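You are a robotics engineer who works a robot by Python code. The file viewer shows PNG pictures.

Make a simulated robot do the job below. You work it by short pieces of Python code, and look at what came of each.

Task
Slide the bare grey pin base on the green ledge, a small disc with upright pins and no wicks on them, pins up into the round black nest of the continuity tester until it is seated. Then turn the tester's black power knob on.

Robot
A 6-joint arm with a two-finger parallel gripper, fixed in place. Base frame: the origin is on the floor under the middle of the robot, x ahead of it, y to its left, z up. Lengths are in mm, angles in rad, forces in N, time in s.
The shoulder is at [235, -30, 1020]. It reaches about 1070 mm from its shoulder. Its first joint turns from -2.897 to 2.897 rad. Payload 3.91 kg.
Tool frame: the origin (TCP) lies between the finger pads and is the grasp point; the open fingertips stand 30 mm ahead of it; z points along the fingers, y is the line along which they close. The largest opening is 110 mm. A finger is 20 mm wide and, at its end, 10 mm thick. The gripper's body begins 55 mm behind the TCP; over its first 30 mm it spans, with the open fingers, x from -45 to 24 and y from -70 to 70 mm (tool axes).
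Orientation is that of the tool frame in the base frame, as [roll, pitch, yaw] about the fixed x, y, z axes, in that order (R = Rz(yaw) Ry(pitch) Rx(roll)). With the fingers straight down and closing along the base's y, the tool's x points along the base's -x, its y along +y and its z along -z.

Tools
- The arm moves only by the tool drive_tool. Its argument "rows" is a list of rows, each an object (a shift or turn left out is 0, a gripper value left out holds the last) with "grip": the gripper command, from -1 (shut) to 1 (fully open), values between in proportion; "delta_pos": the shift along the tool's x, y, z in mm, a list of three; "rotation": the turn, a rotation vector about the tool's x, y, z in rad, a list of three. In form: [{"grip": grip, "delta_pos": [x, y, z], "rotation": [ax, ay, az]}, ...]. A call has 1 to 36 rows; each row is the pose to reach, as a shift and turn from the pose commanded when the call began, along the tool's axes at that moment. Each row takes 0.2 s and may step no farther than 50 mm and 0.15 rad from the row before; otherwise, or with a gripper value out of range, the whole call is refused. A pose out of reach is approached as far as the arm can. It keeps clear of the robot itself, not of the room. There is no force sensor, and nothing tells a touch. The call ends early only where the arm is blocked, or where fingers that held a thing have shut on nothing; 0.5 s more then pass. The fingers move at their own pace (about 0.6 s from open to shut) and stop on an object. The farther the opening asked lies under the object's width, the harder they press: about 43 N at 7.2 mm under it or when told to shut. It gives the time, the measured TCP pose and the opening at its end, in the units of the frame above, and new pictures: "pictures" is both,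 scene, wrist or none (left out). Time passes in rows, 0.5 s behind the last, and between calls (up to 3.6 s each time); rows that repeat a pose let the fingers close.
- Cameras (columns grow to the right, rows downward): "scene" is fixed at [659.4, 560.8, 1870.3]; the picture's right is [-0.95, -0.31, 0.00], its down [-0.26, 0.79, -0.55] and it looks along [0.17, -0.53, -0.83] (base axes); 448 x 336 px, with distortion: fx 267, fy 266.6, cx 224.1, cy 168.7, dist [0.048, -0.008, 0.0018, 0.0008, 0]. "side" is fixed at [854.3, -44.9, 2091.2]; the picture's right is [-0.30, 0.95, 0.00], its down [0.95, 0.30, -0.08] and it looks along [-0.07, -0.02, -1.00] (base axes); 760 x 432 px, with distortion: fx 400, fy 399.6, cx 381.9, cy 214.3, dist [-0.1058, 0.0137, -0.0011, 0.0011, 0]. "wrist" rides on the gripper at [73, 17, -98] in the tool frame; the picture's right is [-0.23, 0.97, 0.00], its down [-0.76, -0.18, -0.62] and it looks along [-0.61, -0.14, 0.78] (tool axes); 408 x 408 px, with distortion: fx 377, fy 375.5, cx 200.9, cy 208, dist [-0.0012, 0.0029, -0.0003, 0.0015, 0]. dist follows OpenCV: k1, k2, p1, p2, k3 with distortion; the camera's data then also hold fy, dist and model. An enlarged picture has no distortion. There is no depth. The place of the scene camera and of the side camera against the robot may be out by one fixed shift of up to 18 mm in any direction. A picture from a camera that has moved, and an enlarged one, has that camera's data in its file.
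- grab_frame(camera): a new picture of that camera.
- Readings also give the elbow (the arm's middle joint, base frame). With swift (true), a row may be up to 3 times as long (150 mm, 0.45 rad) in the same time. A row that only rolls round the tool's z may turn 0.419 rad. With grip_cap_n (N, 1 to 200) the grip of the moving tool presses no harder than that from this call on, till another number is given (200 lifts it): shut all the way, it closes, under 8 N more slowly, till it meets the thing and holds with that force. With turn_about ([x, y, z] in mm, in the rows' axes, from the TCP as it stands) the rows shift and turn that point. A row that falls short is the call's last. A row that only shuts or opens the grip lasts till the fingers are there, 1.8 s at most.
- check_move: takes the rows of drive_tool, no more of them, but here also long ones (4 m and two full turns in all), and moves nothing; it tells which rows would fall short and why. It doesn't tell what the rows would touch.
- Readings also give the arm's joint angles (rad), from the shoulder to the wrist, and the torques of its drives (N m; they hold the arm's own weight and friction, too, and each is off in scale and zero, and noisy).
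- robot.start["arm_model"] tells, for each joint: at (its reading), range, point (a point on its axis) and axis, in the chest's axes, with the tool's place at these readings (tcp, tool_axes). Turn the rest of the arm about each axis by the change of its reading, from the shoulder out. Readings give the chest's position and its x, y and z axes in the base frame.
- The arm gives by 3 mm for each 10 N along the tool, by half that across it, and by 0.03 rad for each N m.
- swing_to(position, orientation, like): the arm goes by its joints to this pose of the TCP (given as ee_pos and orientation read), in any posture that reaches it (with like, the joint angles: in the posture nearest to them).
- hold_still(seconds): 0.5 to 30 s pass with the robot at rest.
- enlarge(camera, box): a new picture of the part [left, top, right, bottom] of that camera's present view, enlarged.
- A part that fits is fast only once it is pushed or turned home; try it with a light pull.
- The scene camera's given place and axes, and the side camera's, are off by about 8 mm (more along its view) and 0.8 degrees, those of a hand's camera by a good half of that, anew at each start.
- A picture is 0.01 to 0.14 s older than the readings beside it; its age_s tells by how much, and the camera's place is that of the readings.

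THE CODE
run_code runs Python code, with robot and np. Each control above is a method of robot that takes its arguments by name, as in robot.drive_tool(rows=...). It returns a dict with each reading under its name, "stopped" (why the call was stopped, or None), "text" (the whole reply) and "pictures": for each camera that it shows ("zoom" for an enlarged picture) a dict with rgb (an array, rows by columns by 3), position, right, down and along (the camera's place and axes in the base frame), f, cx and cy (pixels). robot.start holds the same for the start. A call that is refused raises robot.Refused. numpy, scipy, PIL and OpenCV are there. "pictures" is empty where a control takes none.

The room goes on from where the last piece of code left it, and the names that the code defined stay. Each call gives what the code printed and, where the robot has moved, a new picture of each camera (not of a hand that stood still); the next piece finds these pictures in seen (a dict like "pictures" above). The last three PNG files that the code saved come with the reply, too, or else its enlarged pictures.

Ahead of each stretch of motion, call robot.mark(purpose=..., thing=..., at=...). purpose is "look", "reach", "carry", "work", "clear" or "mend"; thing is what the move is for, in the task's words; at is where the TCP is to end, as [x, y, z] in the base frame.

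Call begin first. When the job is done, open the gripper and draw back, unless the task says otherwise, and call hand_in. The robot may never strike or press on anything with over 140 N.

Request:
begin()

```text
The code runs in /workdir/runs/start0.
clock: 0.0
ee_pos: [425.8, -329.0, 1156.4]
orientation: [-3.14, 0.002, -3.14]
width: 110.1
joint angles: [1.002, -0.258, 0.0, 2.121, 0.0, 1.276, -1.002]
joint torques: [0.3, -7.28, -0.92, -11.14, -0.06, -0.04, 0.02]
elbow: [195.8, 29.0, 1446.6]
chest position: [235.3, 0.3, 1019.8]
chest axes: [[1.0, -0.0002, -0.0001], [0.0002, 1.0, 0.0], [0.0001, 0.0, 1.0]]
at 0 s; pictures: scene, wrist, side
```

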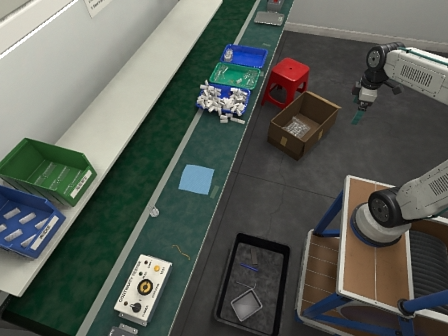

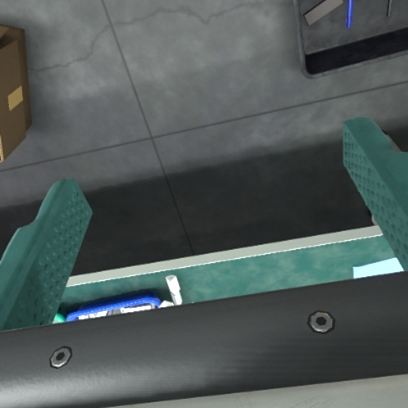

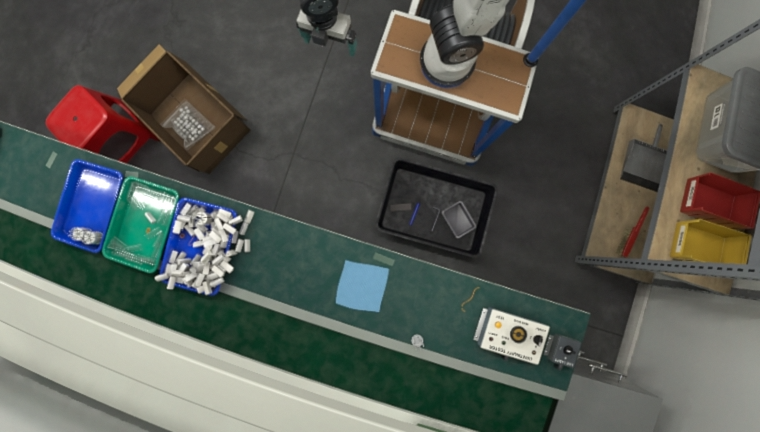

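```python
from PIL import Image
print(robot.start.keys())
print({k:v for k,v in robot.start.items() if k not in ('pictures',)})
def sv(p,name,scale=1):
    im=Image.fromarray(p['rgb'] if isinstance(p,dict) else p)
    if scale!=1: im=im.resize((int(im.width*scale),int(im.height*scale)),Image.LANCZOS)
    im.save(name)
z1=robot.enlarge(camera='side',box=[465,290,595,380])['pictures']['zoom']
z2=robot.enlarge(camera='side',box=[395,320,440,360])['pictures']['zoom']
z3=robot.enlarge(camera='scene',box=[100,245,190,336])['pictures']['zoom']
for z in (z1,z2,z3): print({k:(v if k!='rgb' else v.shape) for k,v in z.items()})
sv(z1,'a.png');sv(z2,'b.png');sv(z3,'c.png')
```

```text
dict_keys(['stopped', 'text', 'clock', 'ee_pos', 'orientation', 'width', 'joint angles', 'joint torques', 'elbow', 'chest position', 'chest axes', 'pictures', 'arm_model'])
{'stopped': None, 'text': 'clock: 0.0\nee_pos: [425.8, -329.0, 1156.4]\norientation: [-3.14, 0.002, -3.14]\nwidth: 110.1\njoint angles: [1.002, -0.258, 0.0, 2.121, 0.0, 1.276, -1.002]\njoint torques: [0.3, -7.28, -0.92, -11.14, -0.06, -0.04, 0.02]\nelbow: [195.8, 29.0, 1446.6]\nchest position: [235.3, 0.3, 1019.8]\nchest axes: [[1.0, -0.0002, -0.0001], [0.0002, 1.0, 0.0], [0.0001, 0.0, 1.0]]', 'clock': 0.0, 'ee_pos': [425.8, -329.0, 1156.4], 'orientation': [-3.14, 0.002, -3.14], 'width': 110.1, 'joint angles': [1.002, -0.258, 0.0, 2.121, 0.0, 1.276, -1.002], 'joint torques': [0.3, -7.28, -0.92, -11.14, -0.06, -0.04, 0.02], 'elbow': [195.8, 29.0, 1446.6], 'chest position': [235.3, 0.3, 1019.8], 'chest axes': [[1.0, -0.0002, -0.0001], [0.0002, 1.0, 0.0], [0.0001, 0.0, 1.0]], 'arm_model': {'at': [1.00164, -0.25779, 0.0, 2.12023, 0.00035, 1.27618, -1.00164], 'range': [[-2.86234, 2.86234], [-1.46608, 2.05949], [0.0, 0.0], [0.03491, 2.56563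], [-2.86234, 2.86234], [-2.00713, 2.00713], [-3.00197, 3.00197]], 'point': [[-0.1, -30.0, -149.9], [-0.1, -30.0, 0.1], [-17.8, -2.3, 124.8], [-37.6, 28.7, 426.4], [39.8, -92.4, 426.5], [190.8, -328.3, 342.5], [190.9, -328.4, 272.5]], 'axis': [[0.0001, 0.0, -1.0], [0.8423, 0.539, 0.0], [0.0, 0.0, 0.0], [0.8423, 0.539, 0.0], [0.5162, -0.8068, -0.2875], [0.8424, 0.5389, 0.0003], [0.0019, -0.0024, -1.0]], 'slides': [False, False, False, False, False, False, False], 'tcp': [191.2, -328.7, 137.5], 'tool_axes': [[-1.0, 0.0, -0.0019], [0.0, 1.0, -0.0024], [0.0019, -0.0024, -1.0]]}}
{'position': array([ 854.3,  -44.9, 2091.2]), 'right': array([-0.3005,  0.9538,  0.    ]), 'down': array([ 0.9509,  0.2996, -0.0773]), 'along': array([-0.0737, -0.0232, -0.997 ]), 'f': 1767.2, 'cx': -299.9, 'cy': -337.7, 'age_s': 0.091, 'rgb': (434, 760, 3)}
{'position': array([ 854.3,  -44.9, 2091.2]), 'right': array([-0.3005,  0.9538,  0.    ]), 'down': array([ 0.9509,  0.2996, -0.0773]), 'along': array([-0.0737, -0.0232, -0.997 ]), 'f': 4159.7, 'cx': 4.7, 'cy': -1109.9, 'age_s': 0.091, 'rgb': (434, 760, 3)}
{'position': array([ 659.4,  560.8, 1870.3]), 'right': array([-0.9496, -0.3134,  0.    ]), 'down': array([-0.2611,  0.7911, -0.5532]), 'along': array([ 0.1733, -0.5253, -0.8331]), 'f': 999.8, 'cx': 516.1, 'cy': -281.9, 'age_s': 0.08, 'rgb': (333, 448, 3)}
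at 0 s; pictures: a.png, b.png, c.png
```

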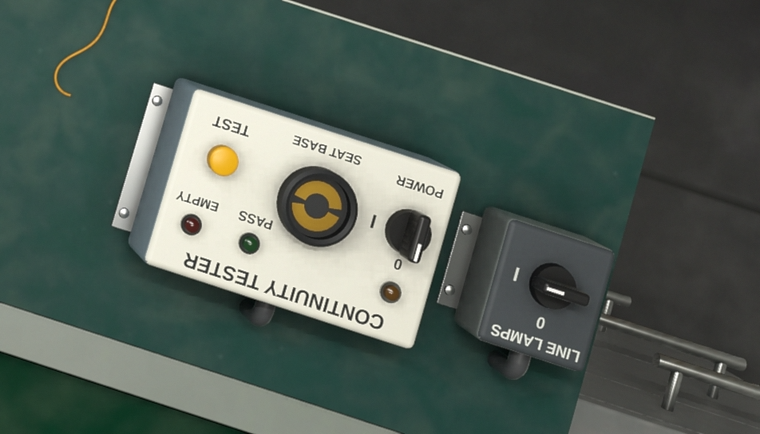

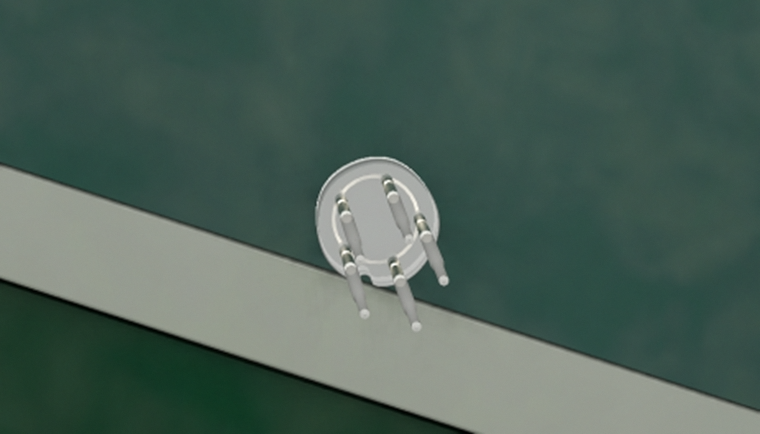

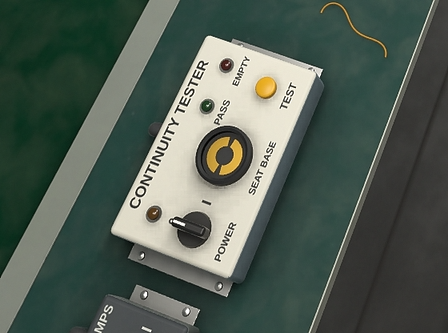

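```python
z4=robot.enlarge(camera='side',box=[504,322,534,346])['pictures']['zoom']
z5=robot.enlarge(camera='scene',box=[143,200,167,224])['pictures']['zoom']
z6=robot.enlarge(camera='scene',box=[130,273,160,301])['pictures']['zoom']
for z in (z4,z5,z6): print({k:(v if k!='rgb' else v.shape) for k,v in z.items()})
sv(z4,'a.png',1.5);sv(z5,'b.png',2);sv(z6,'c.png',2)
```

```text
{'position': array([ 854.3,  -44.9, 2091.2]), 'right': array([-0.3005,  0.9538,  0.    ]), 'down': array([ 0.9509,  0.2996, -0.0773]), 'along': array([-0.0737, -0.0232, -0.997 ]), 'f': 5395.4, 'cx': -1511.8, 'cy': -1438.4, 'age_s': 0.091, 'rgb': (434, 760, 3)}
{'position': array([ 659.4,  560.8, 1870.3]), 'right': array([-0.9496, -0.3134,  0.    ]), 'down': array([-0.2611,  0.7911, -0.5532]), 'along': array([ 0.1733, -0.5253, -0.8331]), 'f': 3720.8, 'cx': 1182.6, 'cy': -434.5, 'age_s': 0.08, 'rgb': (333, 448, 3)}
{'position': array([ 659.4,  560.8, 1870.3]), 'right': array([-0.9496, -0.3134,  0.    ]), 'down': array([-0.2611,  0.7911, -0.5532]), 'along': array([ 0.1733, -0.5253, -0.8331]), 'f': 3232.6, 'cx': 1169.4, 'cy': -1246.9, 'age_s': 0.08, 'rgb': (333, 448, 3)}
at 0 s; pictures: a.png, b.png, c.png
```

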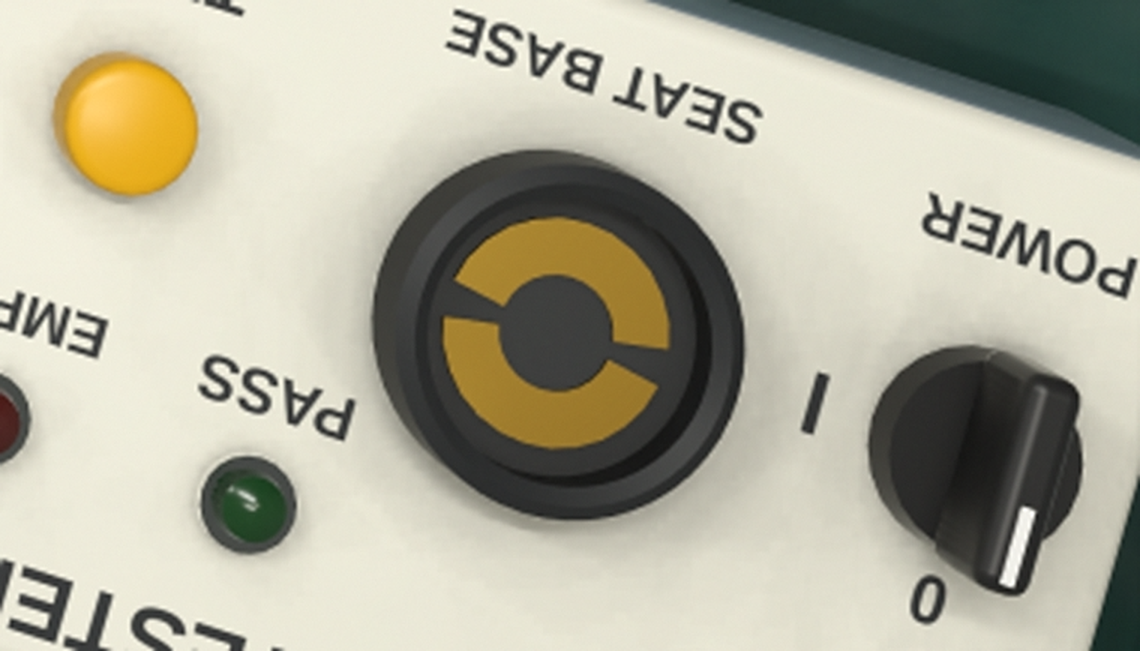

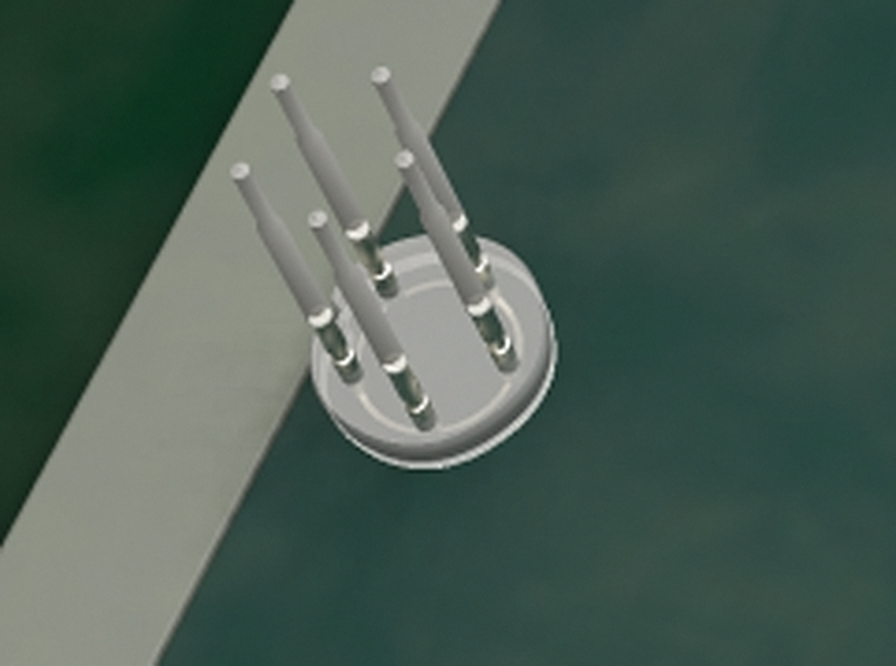

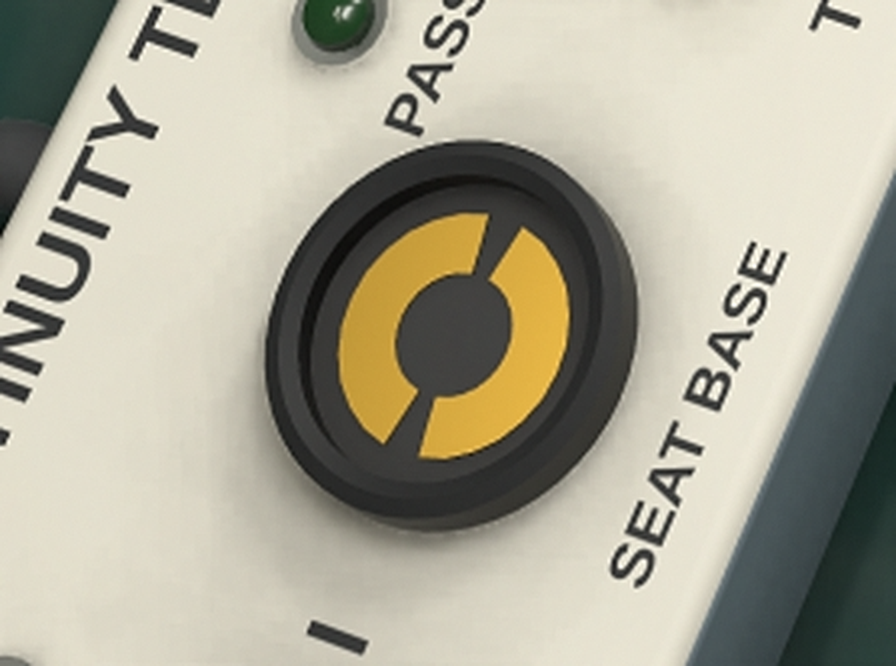

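```python
from scipy.spatial.transform import Rotation as Rot
def ray(p,uv,s=1):
    u=(uv[0]+0.5)/s-0.5; v=(uv[1]+0.5)/s-0.5
    d=np.array(p['along'])+np.array(p['right'])*(u-p['cx'])/p['f']+np.array(p['down'])*(v-p['cy'])/p['f']
    return np.array(p['position'],float),d/np.linalg.norm(d)
def tri(*rs):
    A=np.zeros((3,3));b=np.zeros(3)
    for o,d in rs:
        M=np.eye(3)-np.outer(d,d);A+=M;b+=M@o
    x=np.linalg.solve(A,b)
    return x.round(1),[round(float(np.linalg.norm((np.eye(3)-np.outer(d,d))@(x-o))),1) for o,d in rs]
def atz(r,z):
    o,d=r;return o+d*(z-o[2])/d[2]
def proj(p,X,s=1):
    v=np.array(X,float)-p['position'];zz=v@p['along']
    return np.stack([((v@p['right'])/zz*p['f']+p['cx']+.5)*s-.5,((v@p['down'])/zz*p['f']+p['cy']+.5)*s-.5],-1)
print('nest floor',tri(ray(z4,(556,333),1.5),ray(z6,(453,336),2)))
print('test btn',tri(ray(z1,(224,161)),ray(z3,(265,86))))
print('knob mark outer',tri(ray(z1,(416.5,261)),ray(z3,(171,221))))
print('pass led',tri(ray(z1,(249,243)),ray(z3,(207,105))))
print('screw',tri(ray(z1,(157,100)),ray(z3,(311,70))))
print('screw lamp',tri(ray(z1,(466,228)),ray(z3,(187,310))),tri(ray(z1,(449,289)),ray(z3,(144,294))))
print('wire end',tri(ray(z1,(70,95)),ray(z3,(321,12))))
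S=[(364,314),(416,326),(444,281),(409,238)]
C=[(380,74),(280,82),(239,171),(317,218)]
for a,b in zip(S,C): print('tip',tri(ray(z2,a),ray(z5,b,2)))
print('disc centre',tri(ray(z2,(377,219)),ray(z5,(438,357),2)))
```

```text
nest floor (array([1000.9,  471.8,  778.2]), [0.1, 0.1])
test btn (array([990.3, 397.4, 782.2]), [0.5, 0.5])
knob mark outer (array([1014.7,  542. ,  800.3]), [0.7, 0.7])
pass led (array([1041.5,  433. ,  776.2]), [0.2, 0.2])
screw (array([968. , 356.5, 720.9]), [0.3, 0.3])
screw lamp (array([988.4, 606.9, 720.3]), [0.8, 0.8]) (array([1036.4,  608. ,  717.9]), [0.5, 0.5])
wire end (array([984.8, 292.8, 718.8]), [0.6, 0.6])
tip (array([1133.5,  156.9,  797.5]), [6.5, 6.5])
tip (array([1131.8,  170.9,  822. ]), [1.3, 1.3])
tip (array([1126.8,  180.5,  812. ]), [7.2, 7.2])
tip (array([1124.9,  172.3,  779.8]), [7.8, 7.8])
disc centre (array([1128.9,  168.2,  714.9]), [0.9, 0.9])
at 0 s; pictures: none, as the robot has not moved
```

```python
C=[(380,74),(280,82),(239,171),(317,218),(404,158)]
for a in S:
    for b in C:
        r=tri(ray(z2,a),ray(z5,b,2))
        if r[1][0]<2: print(a,b,r)
z7=robot.enlarge(camera='side',box=[406,330,430,352])['pictures']['zoom']
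print({k:(v if k!='rgb' else v.shape) for k,v in z7.items()})
sv(z7['rgb'][100:360,250:510],'a.png',4)
sv(z5['rgb'][20:260,80:320],'b.png',4)
```

```text
(364, 314) (280, 82) (array([1141.3,  160.4,  795.4]), [1.1, 1.1])
(416, 326) (280, 82) (array([1131.8,  170.9,  822. ]), [1.3, 1.3])
(416, 326) (239, 171) (array([1140. ,  176.5,  795.6]), [1.2, 1.2])
(444, 281) (317, 218) (array([1124.3,  180.4,  796.7]), [1.1, 1.1])
(409, 238) (404, 158) (array([1115.5,  166.7,  796.8]), [1.4, 1.4])
{'position': array([ 854.3,  -44.9, 2091.2]), 'right': array([-0.3005,  0.9538,  0.    ]), 'down': array([ 0.9509,  0.2996, -0.0773]), 'along': array([-0.0737, -0.0232, -0.997 ]), 'f': 5395.4, 'cx': -113.1, 'cy': -1516.3, 'age_s': 0.091, 'rgb': (434, 760, 3)}
at 0 s; pictures: a.png, b.png
```

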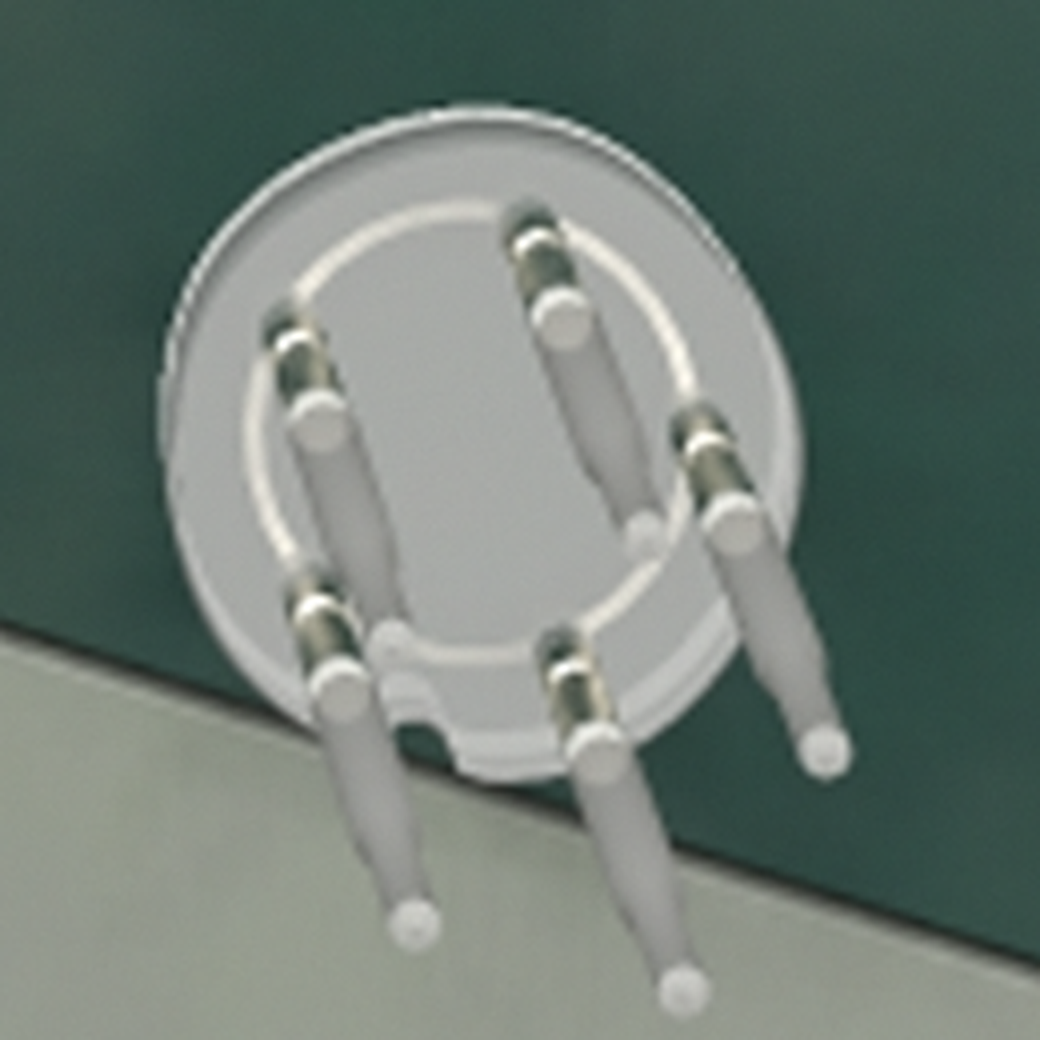

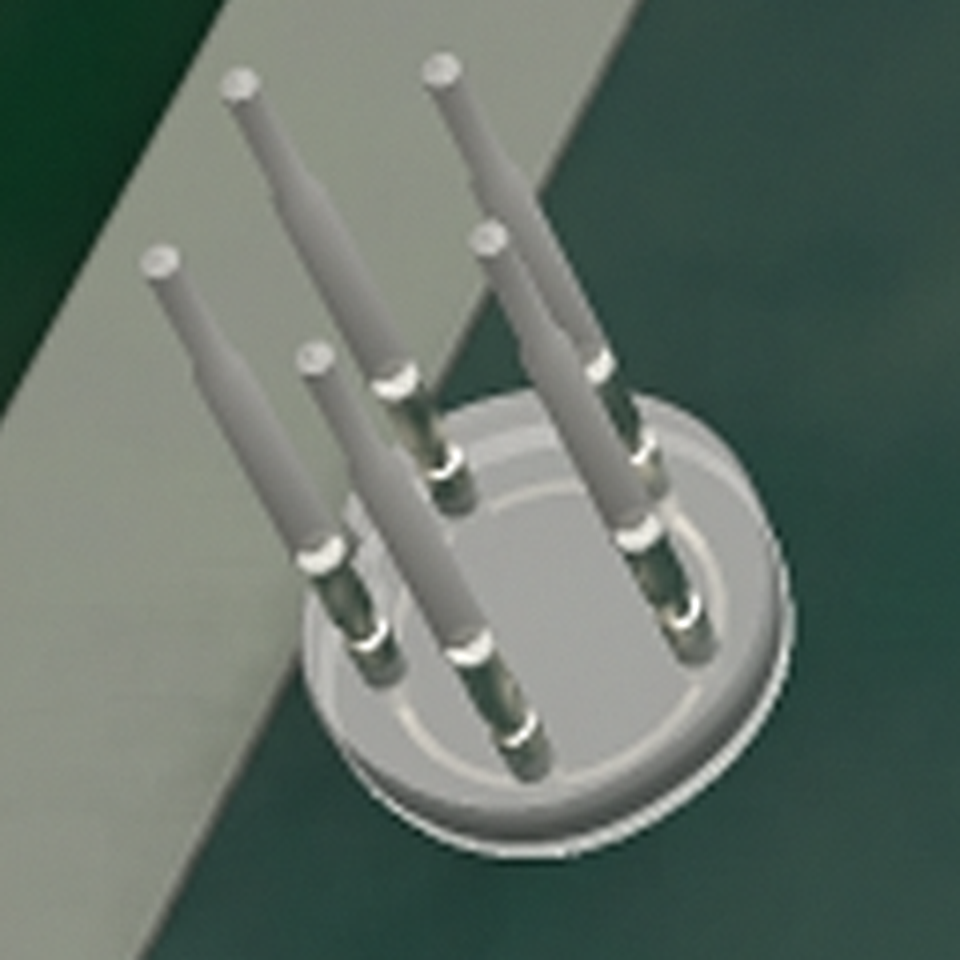

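```python
import cv2
from scipy.optimize import least_squares
def c7(uv): return ((uv[0]+.5)/4-.5+250,(uv[1]+.5)/4-.5+100)
def c5(uv): return ((uv[0]+.5)/4-.5+80,(uv[1]+.5)/4-.5+20)
tipsS=[(414,924),(684,992),(825,752),(645,536),(391,641)]
tipsC=[(240,84),(160,261),(315,357),(488,237),(441,69)]
T=np.array([tri(ray(z7,c7(a)),ray(z5,c5(b)))[0] for a,b in zip(tipsS,tipsC)])
print(T,T.mean(0)); d=T-T.mean(0); print(np.hypot(d[:,0],d[:,1]),np.degrees(np.arctan2(d[:,1],d[:,0])))
feetS=[(310,585),(560,648),(695,425),(528,223),(288,322)]
feetC=[(455,497),(383,668),(531,762),(695,645),(650,482)]
F=np.array([tri(ray(z7,c7(a)),ray(z5,c5(b)))[0] for a,b in zip(feetS,feetC)])
print(F,F.mean(0))
colS=[(342,692),(601,755),(735,525),(563,320),(320,422)]
colC=[(392,372),(319,546),(467,640),(637,526),(592,358)]
K=np.array([tri(ray(z7,c7(a)),ray(z5,c5(b)))[0] for a,b in zip(colS,colC)])
print(K,K.mean(0))
def circ(c,r,n=120):
    t=np.linspace(0,2*np.pi,n);return np.array(c,float)+r*np.stack([np.cos(t),np.sin(t),0*t],1)
def overlay(p,curves,name,s=4,box=None,shift=(0,0,0)):
    im=cv2.resize(p['rgb'],None,fx=s,fy=s,interpolation=cv2.INTER_CUBIC)
    cols=[(255,0,0),(0,255,0),(0,128,255),(255,255,0),(255,0,255),(0,255,255)]
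    for i,cv in enumerate(curves):
        for q in proj(p,np.atleast_2d(cv)+np.array(shift),s): cv2.circle(im,(int(round(q[0])),int(round(q[1]))),1,cols[i%6],-1)
    if box: im=im[box[1]*s:box[3]*s,box[0]*s:box[2]*s]
    sv(im,name)
# per-camera centres
for nm,p,cc,tp,ft in (('side',z7,c7,tipsS,feetS),('scene',z5,c5,tipsC,feetC)):
    print(nm,np.mean([atz(ray(p,cc(a)),T[:,2].mean()) for a in tp],0),np.mean([atz(ray(p,cc(a)),F[:,2].mean()) for a in ft],0))
```

```text
[[1141.3  160.4  795.5]
 [1140.1  176.5  795.9]
 [1124.4  180.3  796.3]
 [1115.8  166.7  796.6]
 [1126.2  154.3  796.1]] [1129.56  167.64  796.08]
[13.79294022 13.76921203 13.67118137 13.79207019 13.75664203] [ -31.66192968   40.05065104  112.17497081 -176.09197056 -104.13725849]
[[1140.9  160.5  718.2]
 [1139.7  176.4  718. ]
 [1124.1  180.4  718.4]
 [1115.4  166.7  719.1]
 [1125.7  154.3  718.7]] [1129.16  167.66  718.48]
[[1141.   160.5  742.5]
 [1139.7  176.6  742.6]
 [1124.1  180.4  742.9]
 [1115.6  166.8  742.6]
 [1125.8  154.3  742.9]] [1129.24  167.72  742.7 ]
side [1128.4538966   167.15153942  796.08      ] [1127.93807537  167.12709518  718.48      ]
scene [1130.70094962  167.97014978  796.08      ] [1130.43316806  168.04693963  718.48      ]
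at 0 s; pictures: none, as the robot has not moved
```

```python
cs=np.array([1127.94,167.13]);cc_=np.array([1130.43,168.05])
def cv_(c): return [circ([*c,715.5],20.5),circ([*c,726],20.2),circ([*c,718.5],18.5)]
overlay(z7,cv_(cs),'a.png',5,(270,110,470,310))
overlay(z5,cv_(cc_),'b.png',6,(140,95,300,250))
```

```text
at 0 s; pictures: a.png, b.png
```

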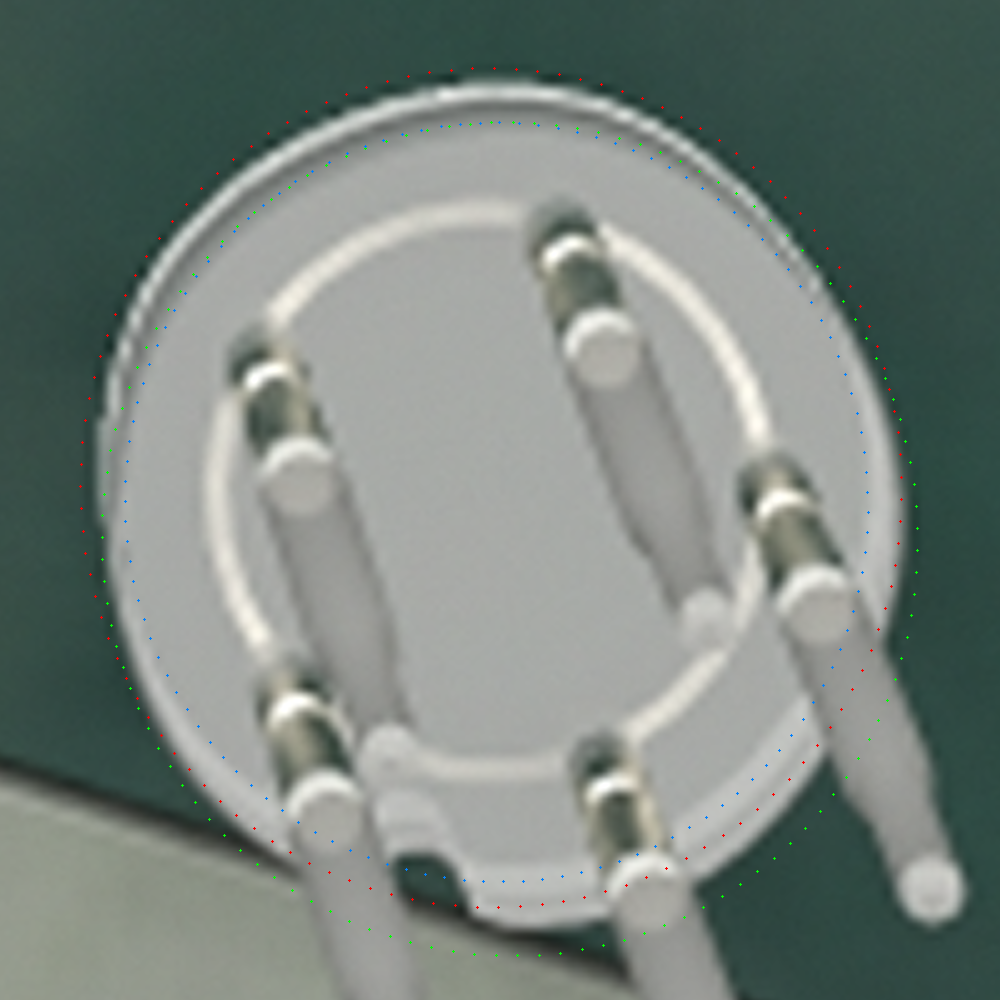

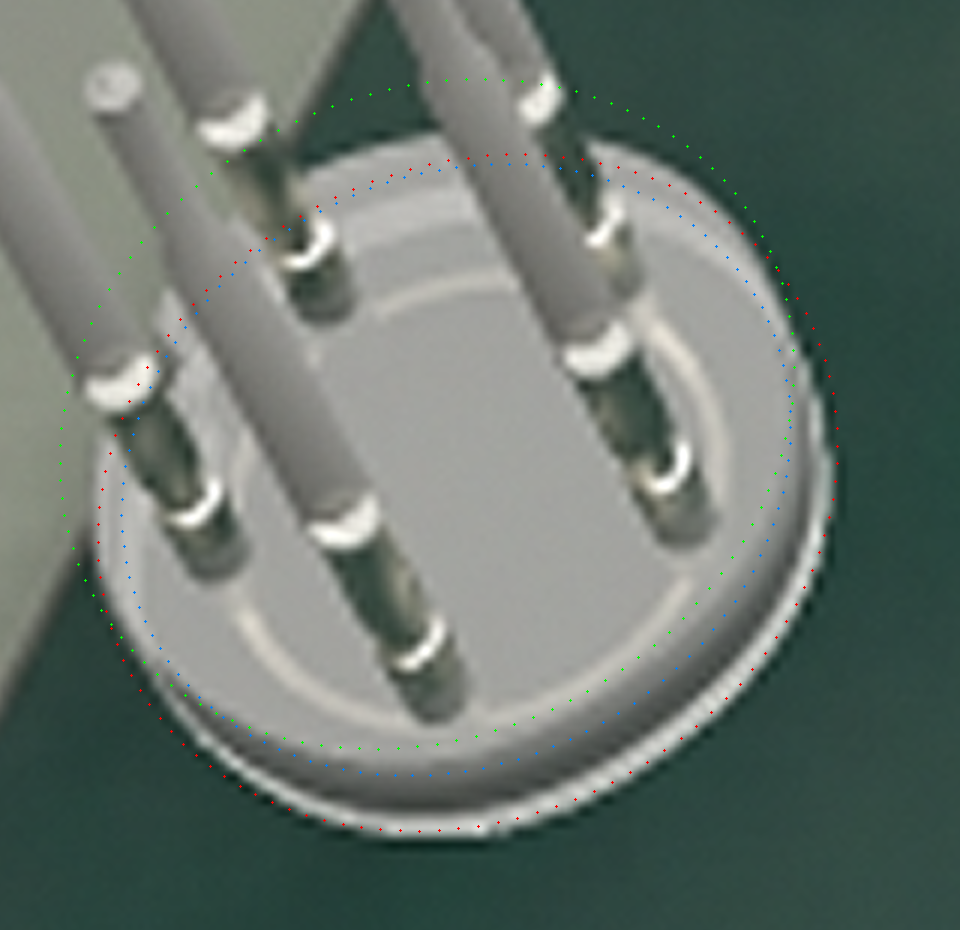

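```python
def rad(p,uvs,c,z,s,off):
    return np.array([np.linalg.norm(atz(ray(p,((u+.5)/s-.5+off[0],(v+.5)/s-.5+off[1])),z)[:2]-c) for u,v in uvs])
botS=[(97,430),(130,300),(200,200),(300,125),(400,90),(500,80),(620,100),(750,185)]
botC=[(835,480),(810,590),(740,690),(620,785),(500,832),(420,838),(300,815),(200,750)]
topS=[(905,530),(888,640),(760,835),(540,925),(250,845),(160,725)]
topC=[(300,178),(440,132),(600,140),(700,190),(770,270),(95,520),(110,600)]
for nm,a,b in(('bot',botS,botC),('top',topS,topC)):
    r=least_squares(lambda x:np.r_[rad(z7,a,cs,x[1],5,(270,110)),rad(z5,b,cc_,x[1],6,(140,95))]-x[0],[20,718]);print(nm,r.x,r.fun.round(2))
N=np.array([1000.9,471.8,778.2])
cvs=[circ(N,18.3),circ(N,22.5),circ(N+[0,0,5],22.5),circ(N+[0,0,8],26),circ(N+[0,0,8],28.5),circ(N+[0,0,-4],28.5)]
overlay(z4,cvs,'a.png',4,(235,85,510,360))
overlay(z6,cvs,'b.png',5,(120,60,330,275))
z8=robot.enlarge(camera='scene',box=[124,295,148,319])['pictures']['zoom']
sv(z8,'c.png',2)
```

```text
bot [ 19.44041355 712.08476864] [ 0.01  0.09 -0.08 -0.24 -0.37 -0.3  -0.02 -0.07  0.35  0.3  -0.13 -0.16
  0.13  0.1   0.16  0.23]
top [ 20.05301031 720.09405397] [ 0.2   0.31  0.4   0.28  0.51 -0.15 -0.1  -0.15 -0.06 -0.1  -0.18 -0.53
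 -0.42]
at 0 s; pictures: a.png, b.png, c.png
```

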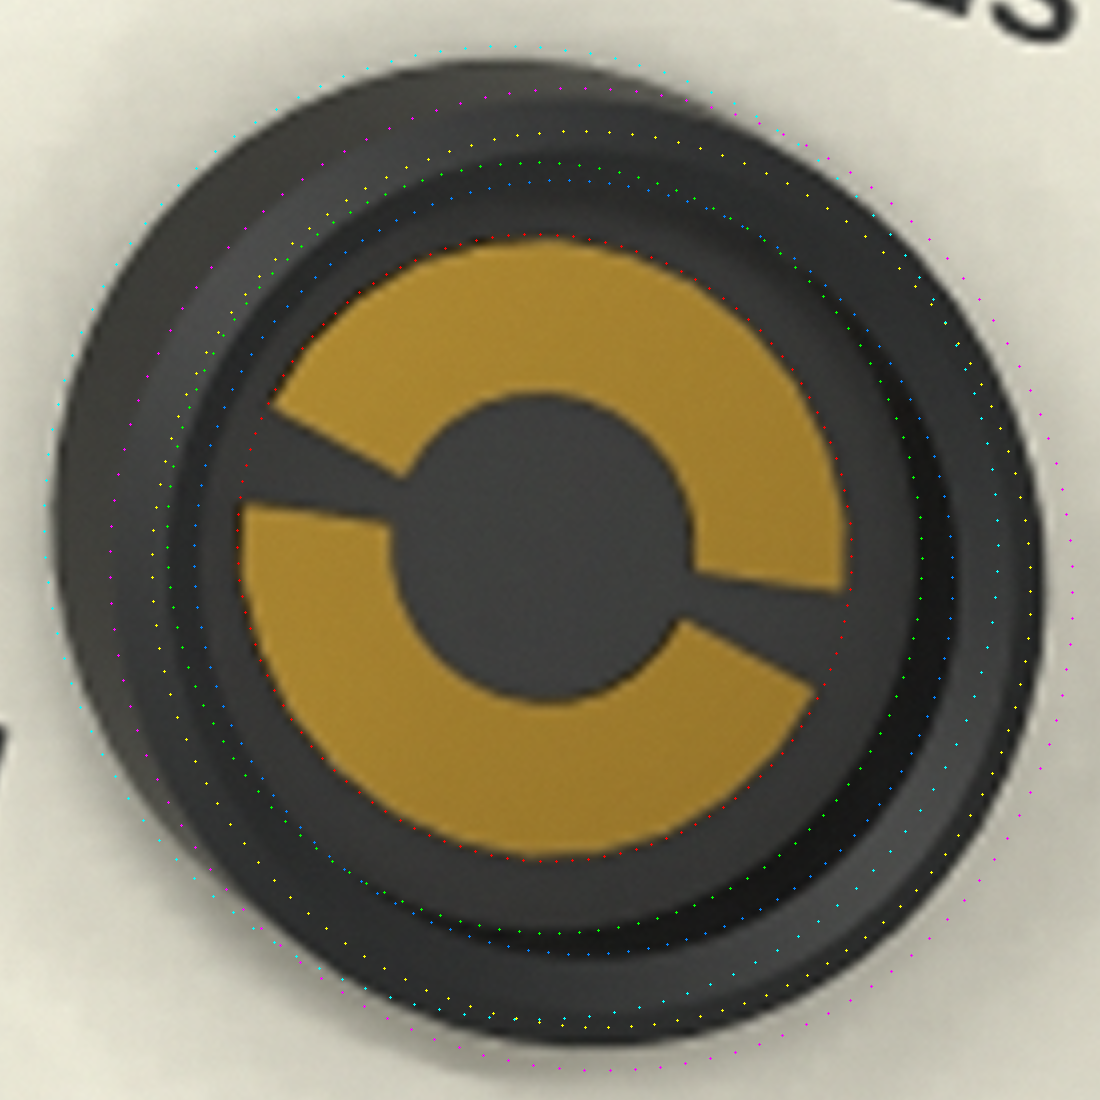

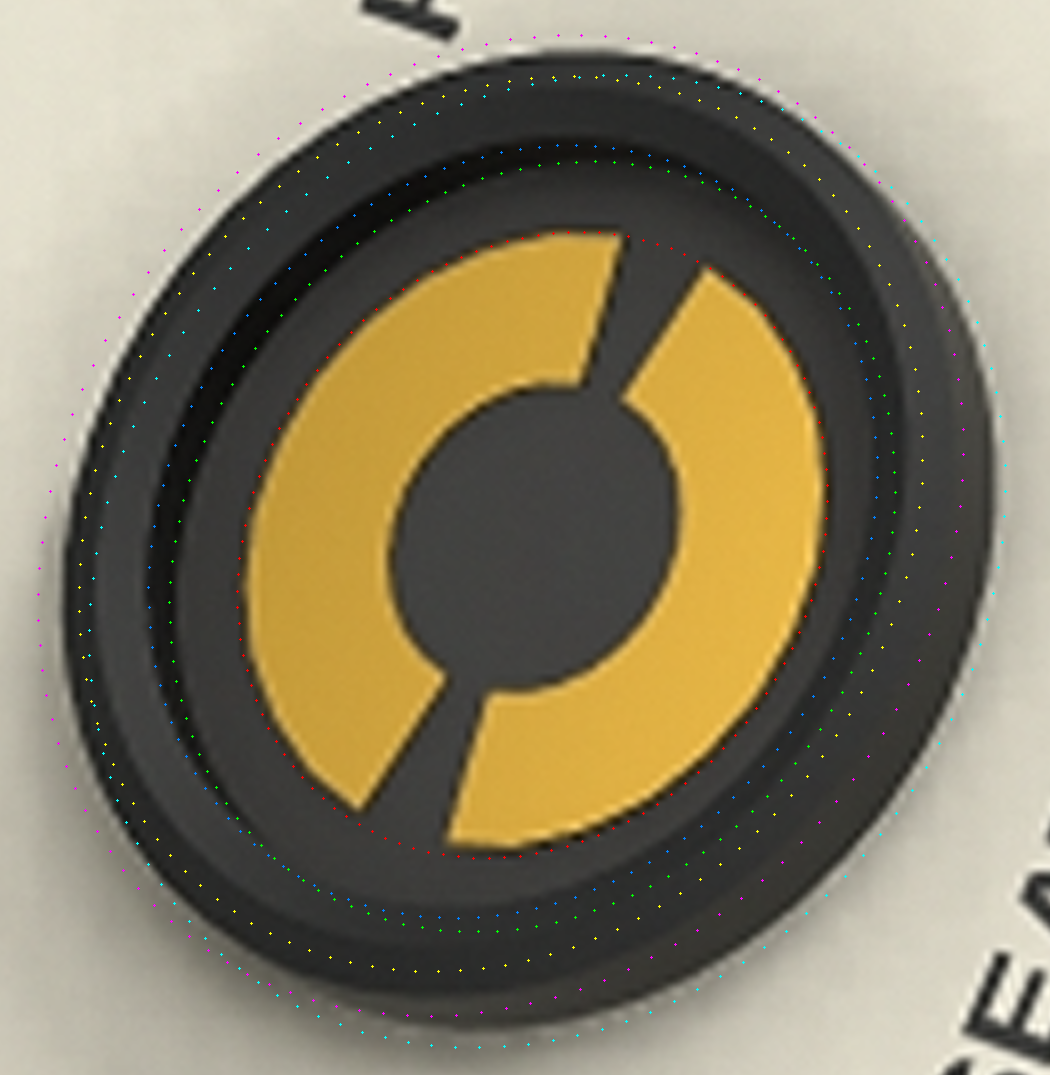

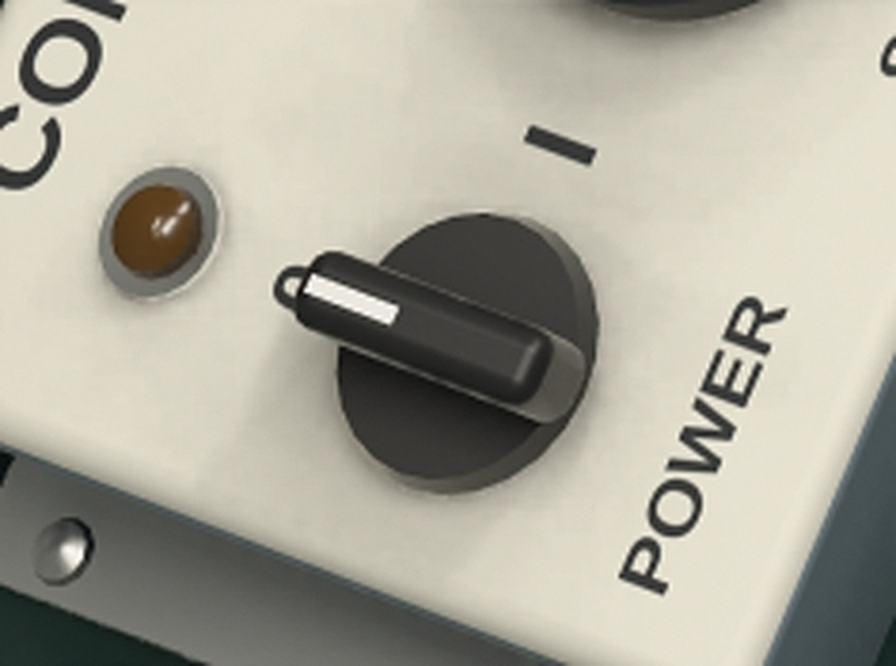

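```python
g1=robot.enlarge(camera='side',box=[285,0,375,65])['pictures']['zoom']
g2=robot.enlarge(camera='scene',box=[335,65,395,130])['pictures']['zoom']
g3=robot.enlarge(camera='side',box=[320,230,640,430])['pictures']['zoom']
sv(g1,'a.png',1.5);sv(g2,'b.png',2.5);sv(g3,'c.png',1.5)
print({k:(v if k!='rgb' else v.shape) for k,v in robot.start['pictures']['wrist'].items()})
```

```text
{'position': array([ 353.7, -311.4, 1256.3]), 'right': array([ 0.2261,  0.9741, -0.0013]), 'down': array([ 0.7608, -0.1758,  0.6248]), 'along': array([ 0.6084, -0.1423, -0.7808]), 'f': 377.0, 'cx': 200.9, 'cy': 208.0, 'fy': 375.5, 'dist': array([-0.0012,  0.0029, -0.0003,  0.0015,  0.    ]), 'model': 'radial', 'age_s': 0.101, 'rgb': (408, 408, 3)}
at 0 s; pictures: a.png, b.png, c.png
```

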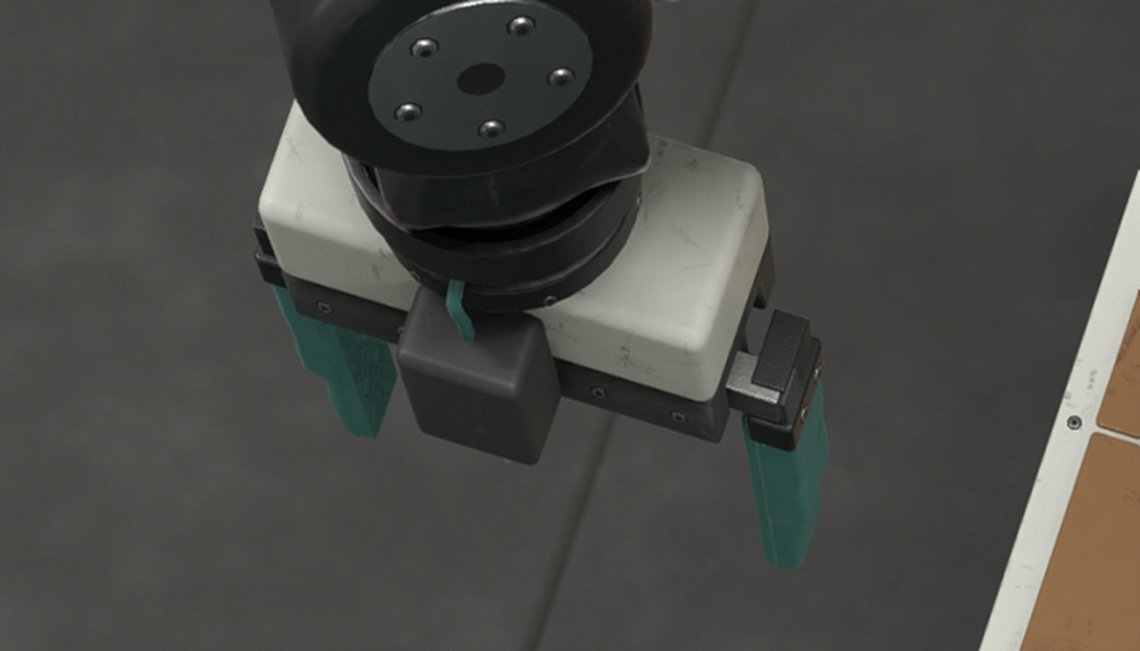

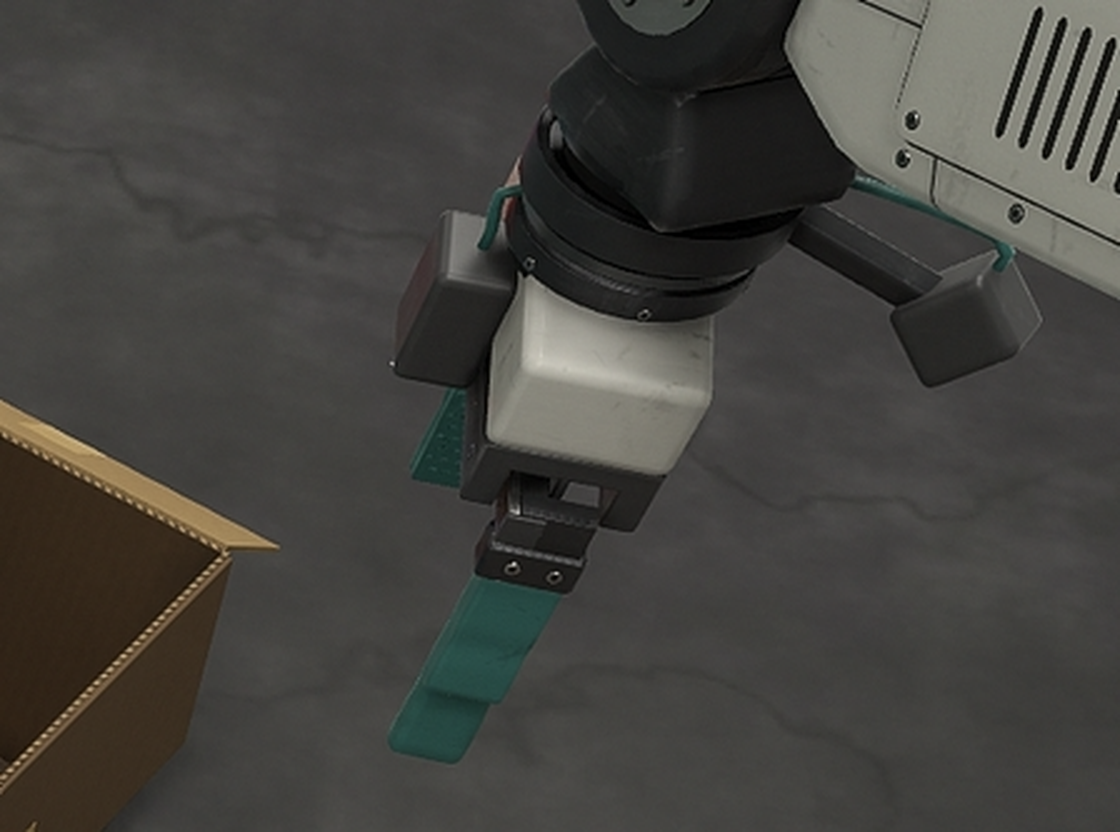

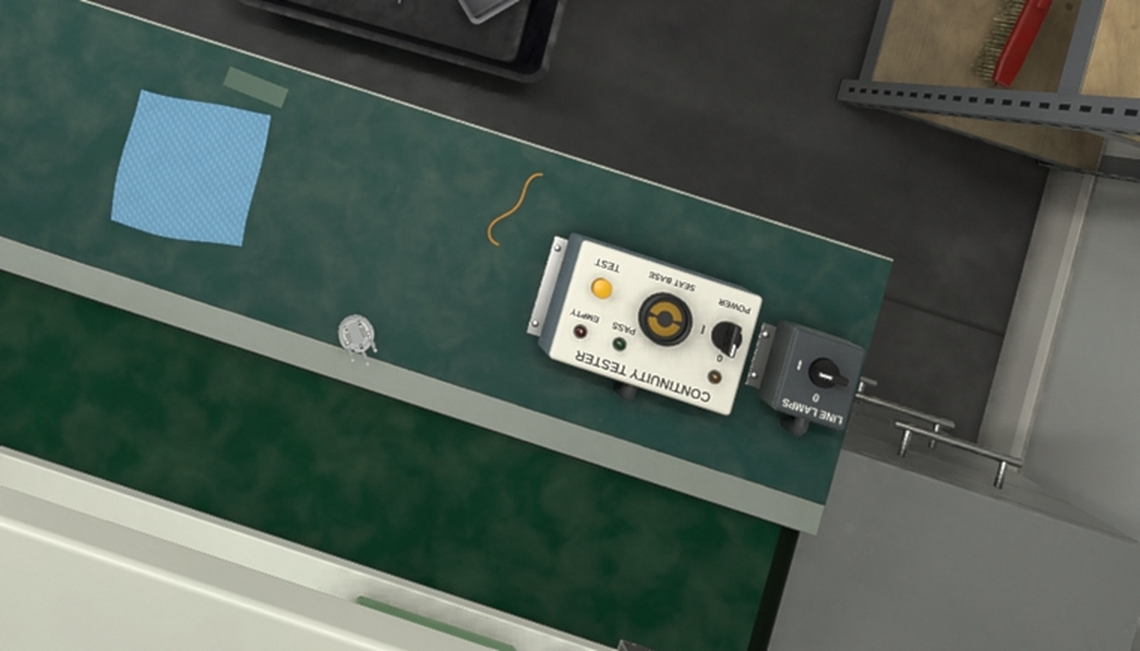

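```python
st=robot.start
def pose(r): return np.array(r['ee_pos'],float),Rot.from_euler('xyz',r['orientation']).as_matrix()
p0,R0=pose(st)
def seg(a,b,n=25): return np.linspace(np.array(a,float),np.array(b,float),n)
def fingers(w):
    out=[]
    for s in(1,-1):
        y=s*w/2;yo=s*(w/2+10)
        out.append(np.vstack([seg([10,y,-30],[10,y,30]),seg([-10,y,-30],[-10,y,30]),seg([-10,y,30],[10,y,30]),seg([-10,yo,30],[10,yo,30])]))
    return out
fw=[f@R0.T+p0 for f in fingers(110)]
overlay(g1,fw,'a.png',2); 
W0=robot.enlarge(camera='wrist',box=[0,0,408,408])['pictures']['zoom']
print({k:(v if k!='rgb' else v.shape) for k,v in W0.items()})
overlay(W0,fw,'b.png',3)
overlay(g2,fw,'c.png',3)
print('tip +y outer mid',tri(ray(g1,(785,565),1.5),ray(g2,(425,757),2.5)),R0@[0,65,30]+p0)
# rail
sc=st['pictures']['scene']
def plane(p,a,b,s=1):
    o,d1=ray(p,a,s);_,d2=ray(p,b,s);n=np.cross(d1,d2);return n/np.linalg.norm(n),o
n1,o1=plane(z2,(0,166),(759,412));n2,o2=plane(z5,(500,0),(158,665),2)
print('rail near edge',np.linalg.solve(np.array([n1,n2,[0,1,0]]),[n1@o1,n2@o2,168]))
n1,o1=plane(z2,(0,279),(475,433));n2,o2=plane(z5,(295,0),(0,545),2)
print('rail far edge',np.linalg.solve(np.array([n1,n2,[0,1,0]]),[n1@o1,n2@o2,168]))
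print('ledge corner',atz(ray(g3,(892,260),1.5),715),atz(ray(g3,(85,2),1.5),712))
AM=st['arm_model'];CH=np.array(st['chest position']);CA=np.array(st['chest axes']).T
def fk(q,full=False):
    R=np.eye(3);t=np.zeros(3);pts=[]
    for i in range(7):
        a=np.array(AM['axis'][i]);pt=np.array(AM['point'][i]);pts.append(CH+R@pt+t)
        if np.linalg.norm(a)==0: continue
        Ri=Rot.from_rotvec(a/np.linalg.norm(a)*(q[i]-AM['at'][i])).as_matrix()
        t=t+R@(pt-Ri@pt);R=R@Ri
    P=CH+R@np.array(AM['tcp'])+t;RR=R@np.array(AM['tool_axes']).T
    return (P,RR,pts) if full else (P,RR)
idx=[0,1,3,4,5,6]
def ik(P,R,q0):
    def f(x):
        q=np.zeros(7);q[idx]=x;p,r=fk(q)
        return np.r_[p-P,200*Rot.from_matrix(r@R.T).as_rotvec()]
    rg=np.array(AM['range'])[idx]
    s=least_squares(f,np.array(q0)[idx],bounds=(rg[:,0],rg[:,1]));q=np.zeros(7);q[idx]=s.x
    return q,np.linalg.norm(s.fun)
RD=np.diag([-1.,1,-1])
def ori(az,tilt,roll=0):
    return Rot.from_euler('z',az,degrees=True).as_matrix()@Rot.from_euler('y',-tilt,degrees=True).as_matrix()@RD@Rot.from_euler('z',roll,degrees=True).as_matrix()
qg=[-0.2,0.9,0,0.9,0,0.5,0]
for nm,P,R in(('base',[1129,168,760],ori(22,35)),('nest',[1001,472,826],ori(22,35)),('knob',[998-10,542-8,812],ori(37,28,37)),('knob',[998-10,542-8,812],ori(37,28,127))):
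    q,e=ik(np.array(P),R,qg);print(nm,q.round(2),round(e,2),R[:,2].round(2))
```

```text
{'position': array([ 353.7, -311.4, 1256.3]), 'right': array([ 0.2261,  0.9741, -0.0013]), 'down': array([ 0.7608, -0.1758,  0.6248]), 'along': array([ 0.6084, -0.1423, -0.7808]), 'f': 375.1, 'cx': 201.3, 'cy': 207.7, 'age_s': 0.101, 'rgb': (408, 408, 3)}
tip +y outer mid (array([ 414.6, -264.6, 1110.9]), [0.2, 0.2]) [ 425.75676064 -264.04784851 1126.29657582]
rail near edge [1148.59144994  168.          716.49484146]
rail far edge [1182.53965068  168.          716.86017427]
ledge corner [866.98451791 724.51913711 715.        ] [ 863.94913157 -241.81727797  712.        ]
base [-0.19  1.22  0.    0.94  0.28  0.4  -0.42] 0.0 [ 0.53  0.21 -0.82]
nest [-0.61  1.12  0.    0.96 -0.28  0.48  0.44] 0.0 [ 0.53  0.21 -0.82]
knob [-0.64  1.29  0.    0.62  0.    0.74  0.64] 0.0 [ 0.37  0.28 -0.88]
knob [-0.64  1.3   0.    0.62  0.    0.74  2.21] 0.0 [ 0.37  0.28 -0.88]
at 0 s; pictures: a.png, b.png, c.png
```

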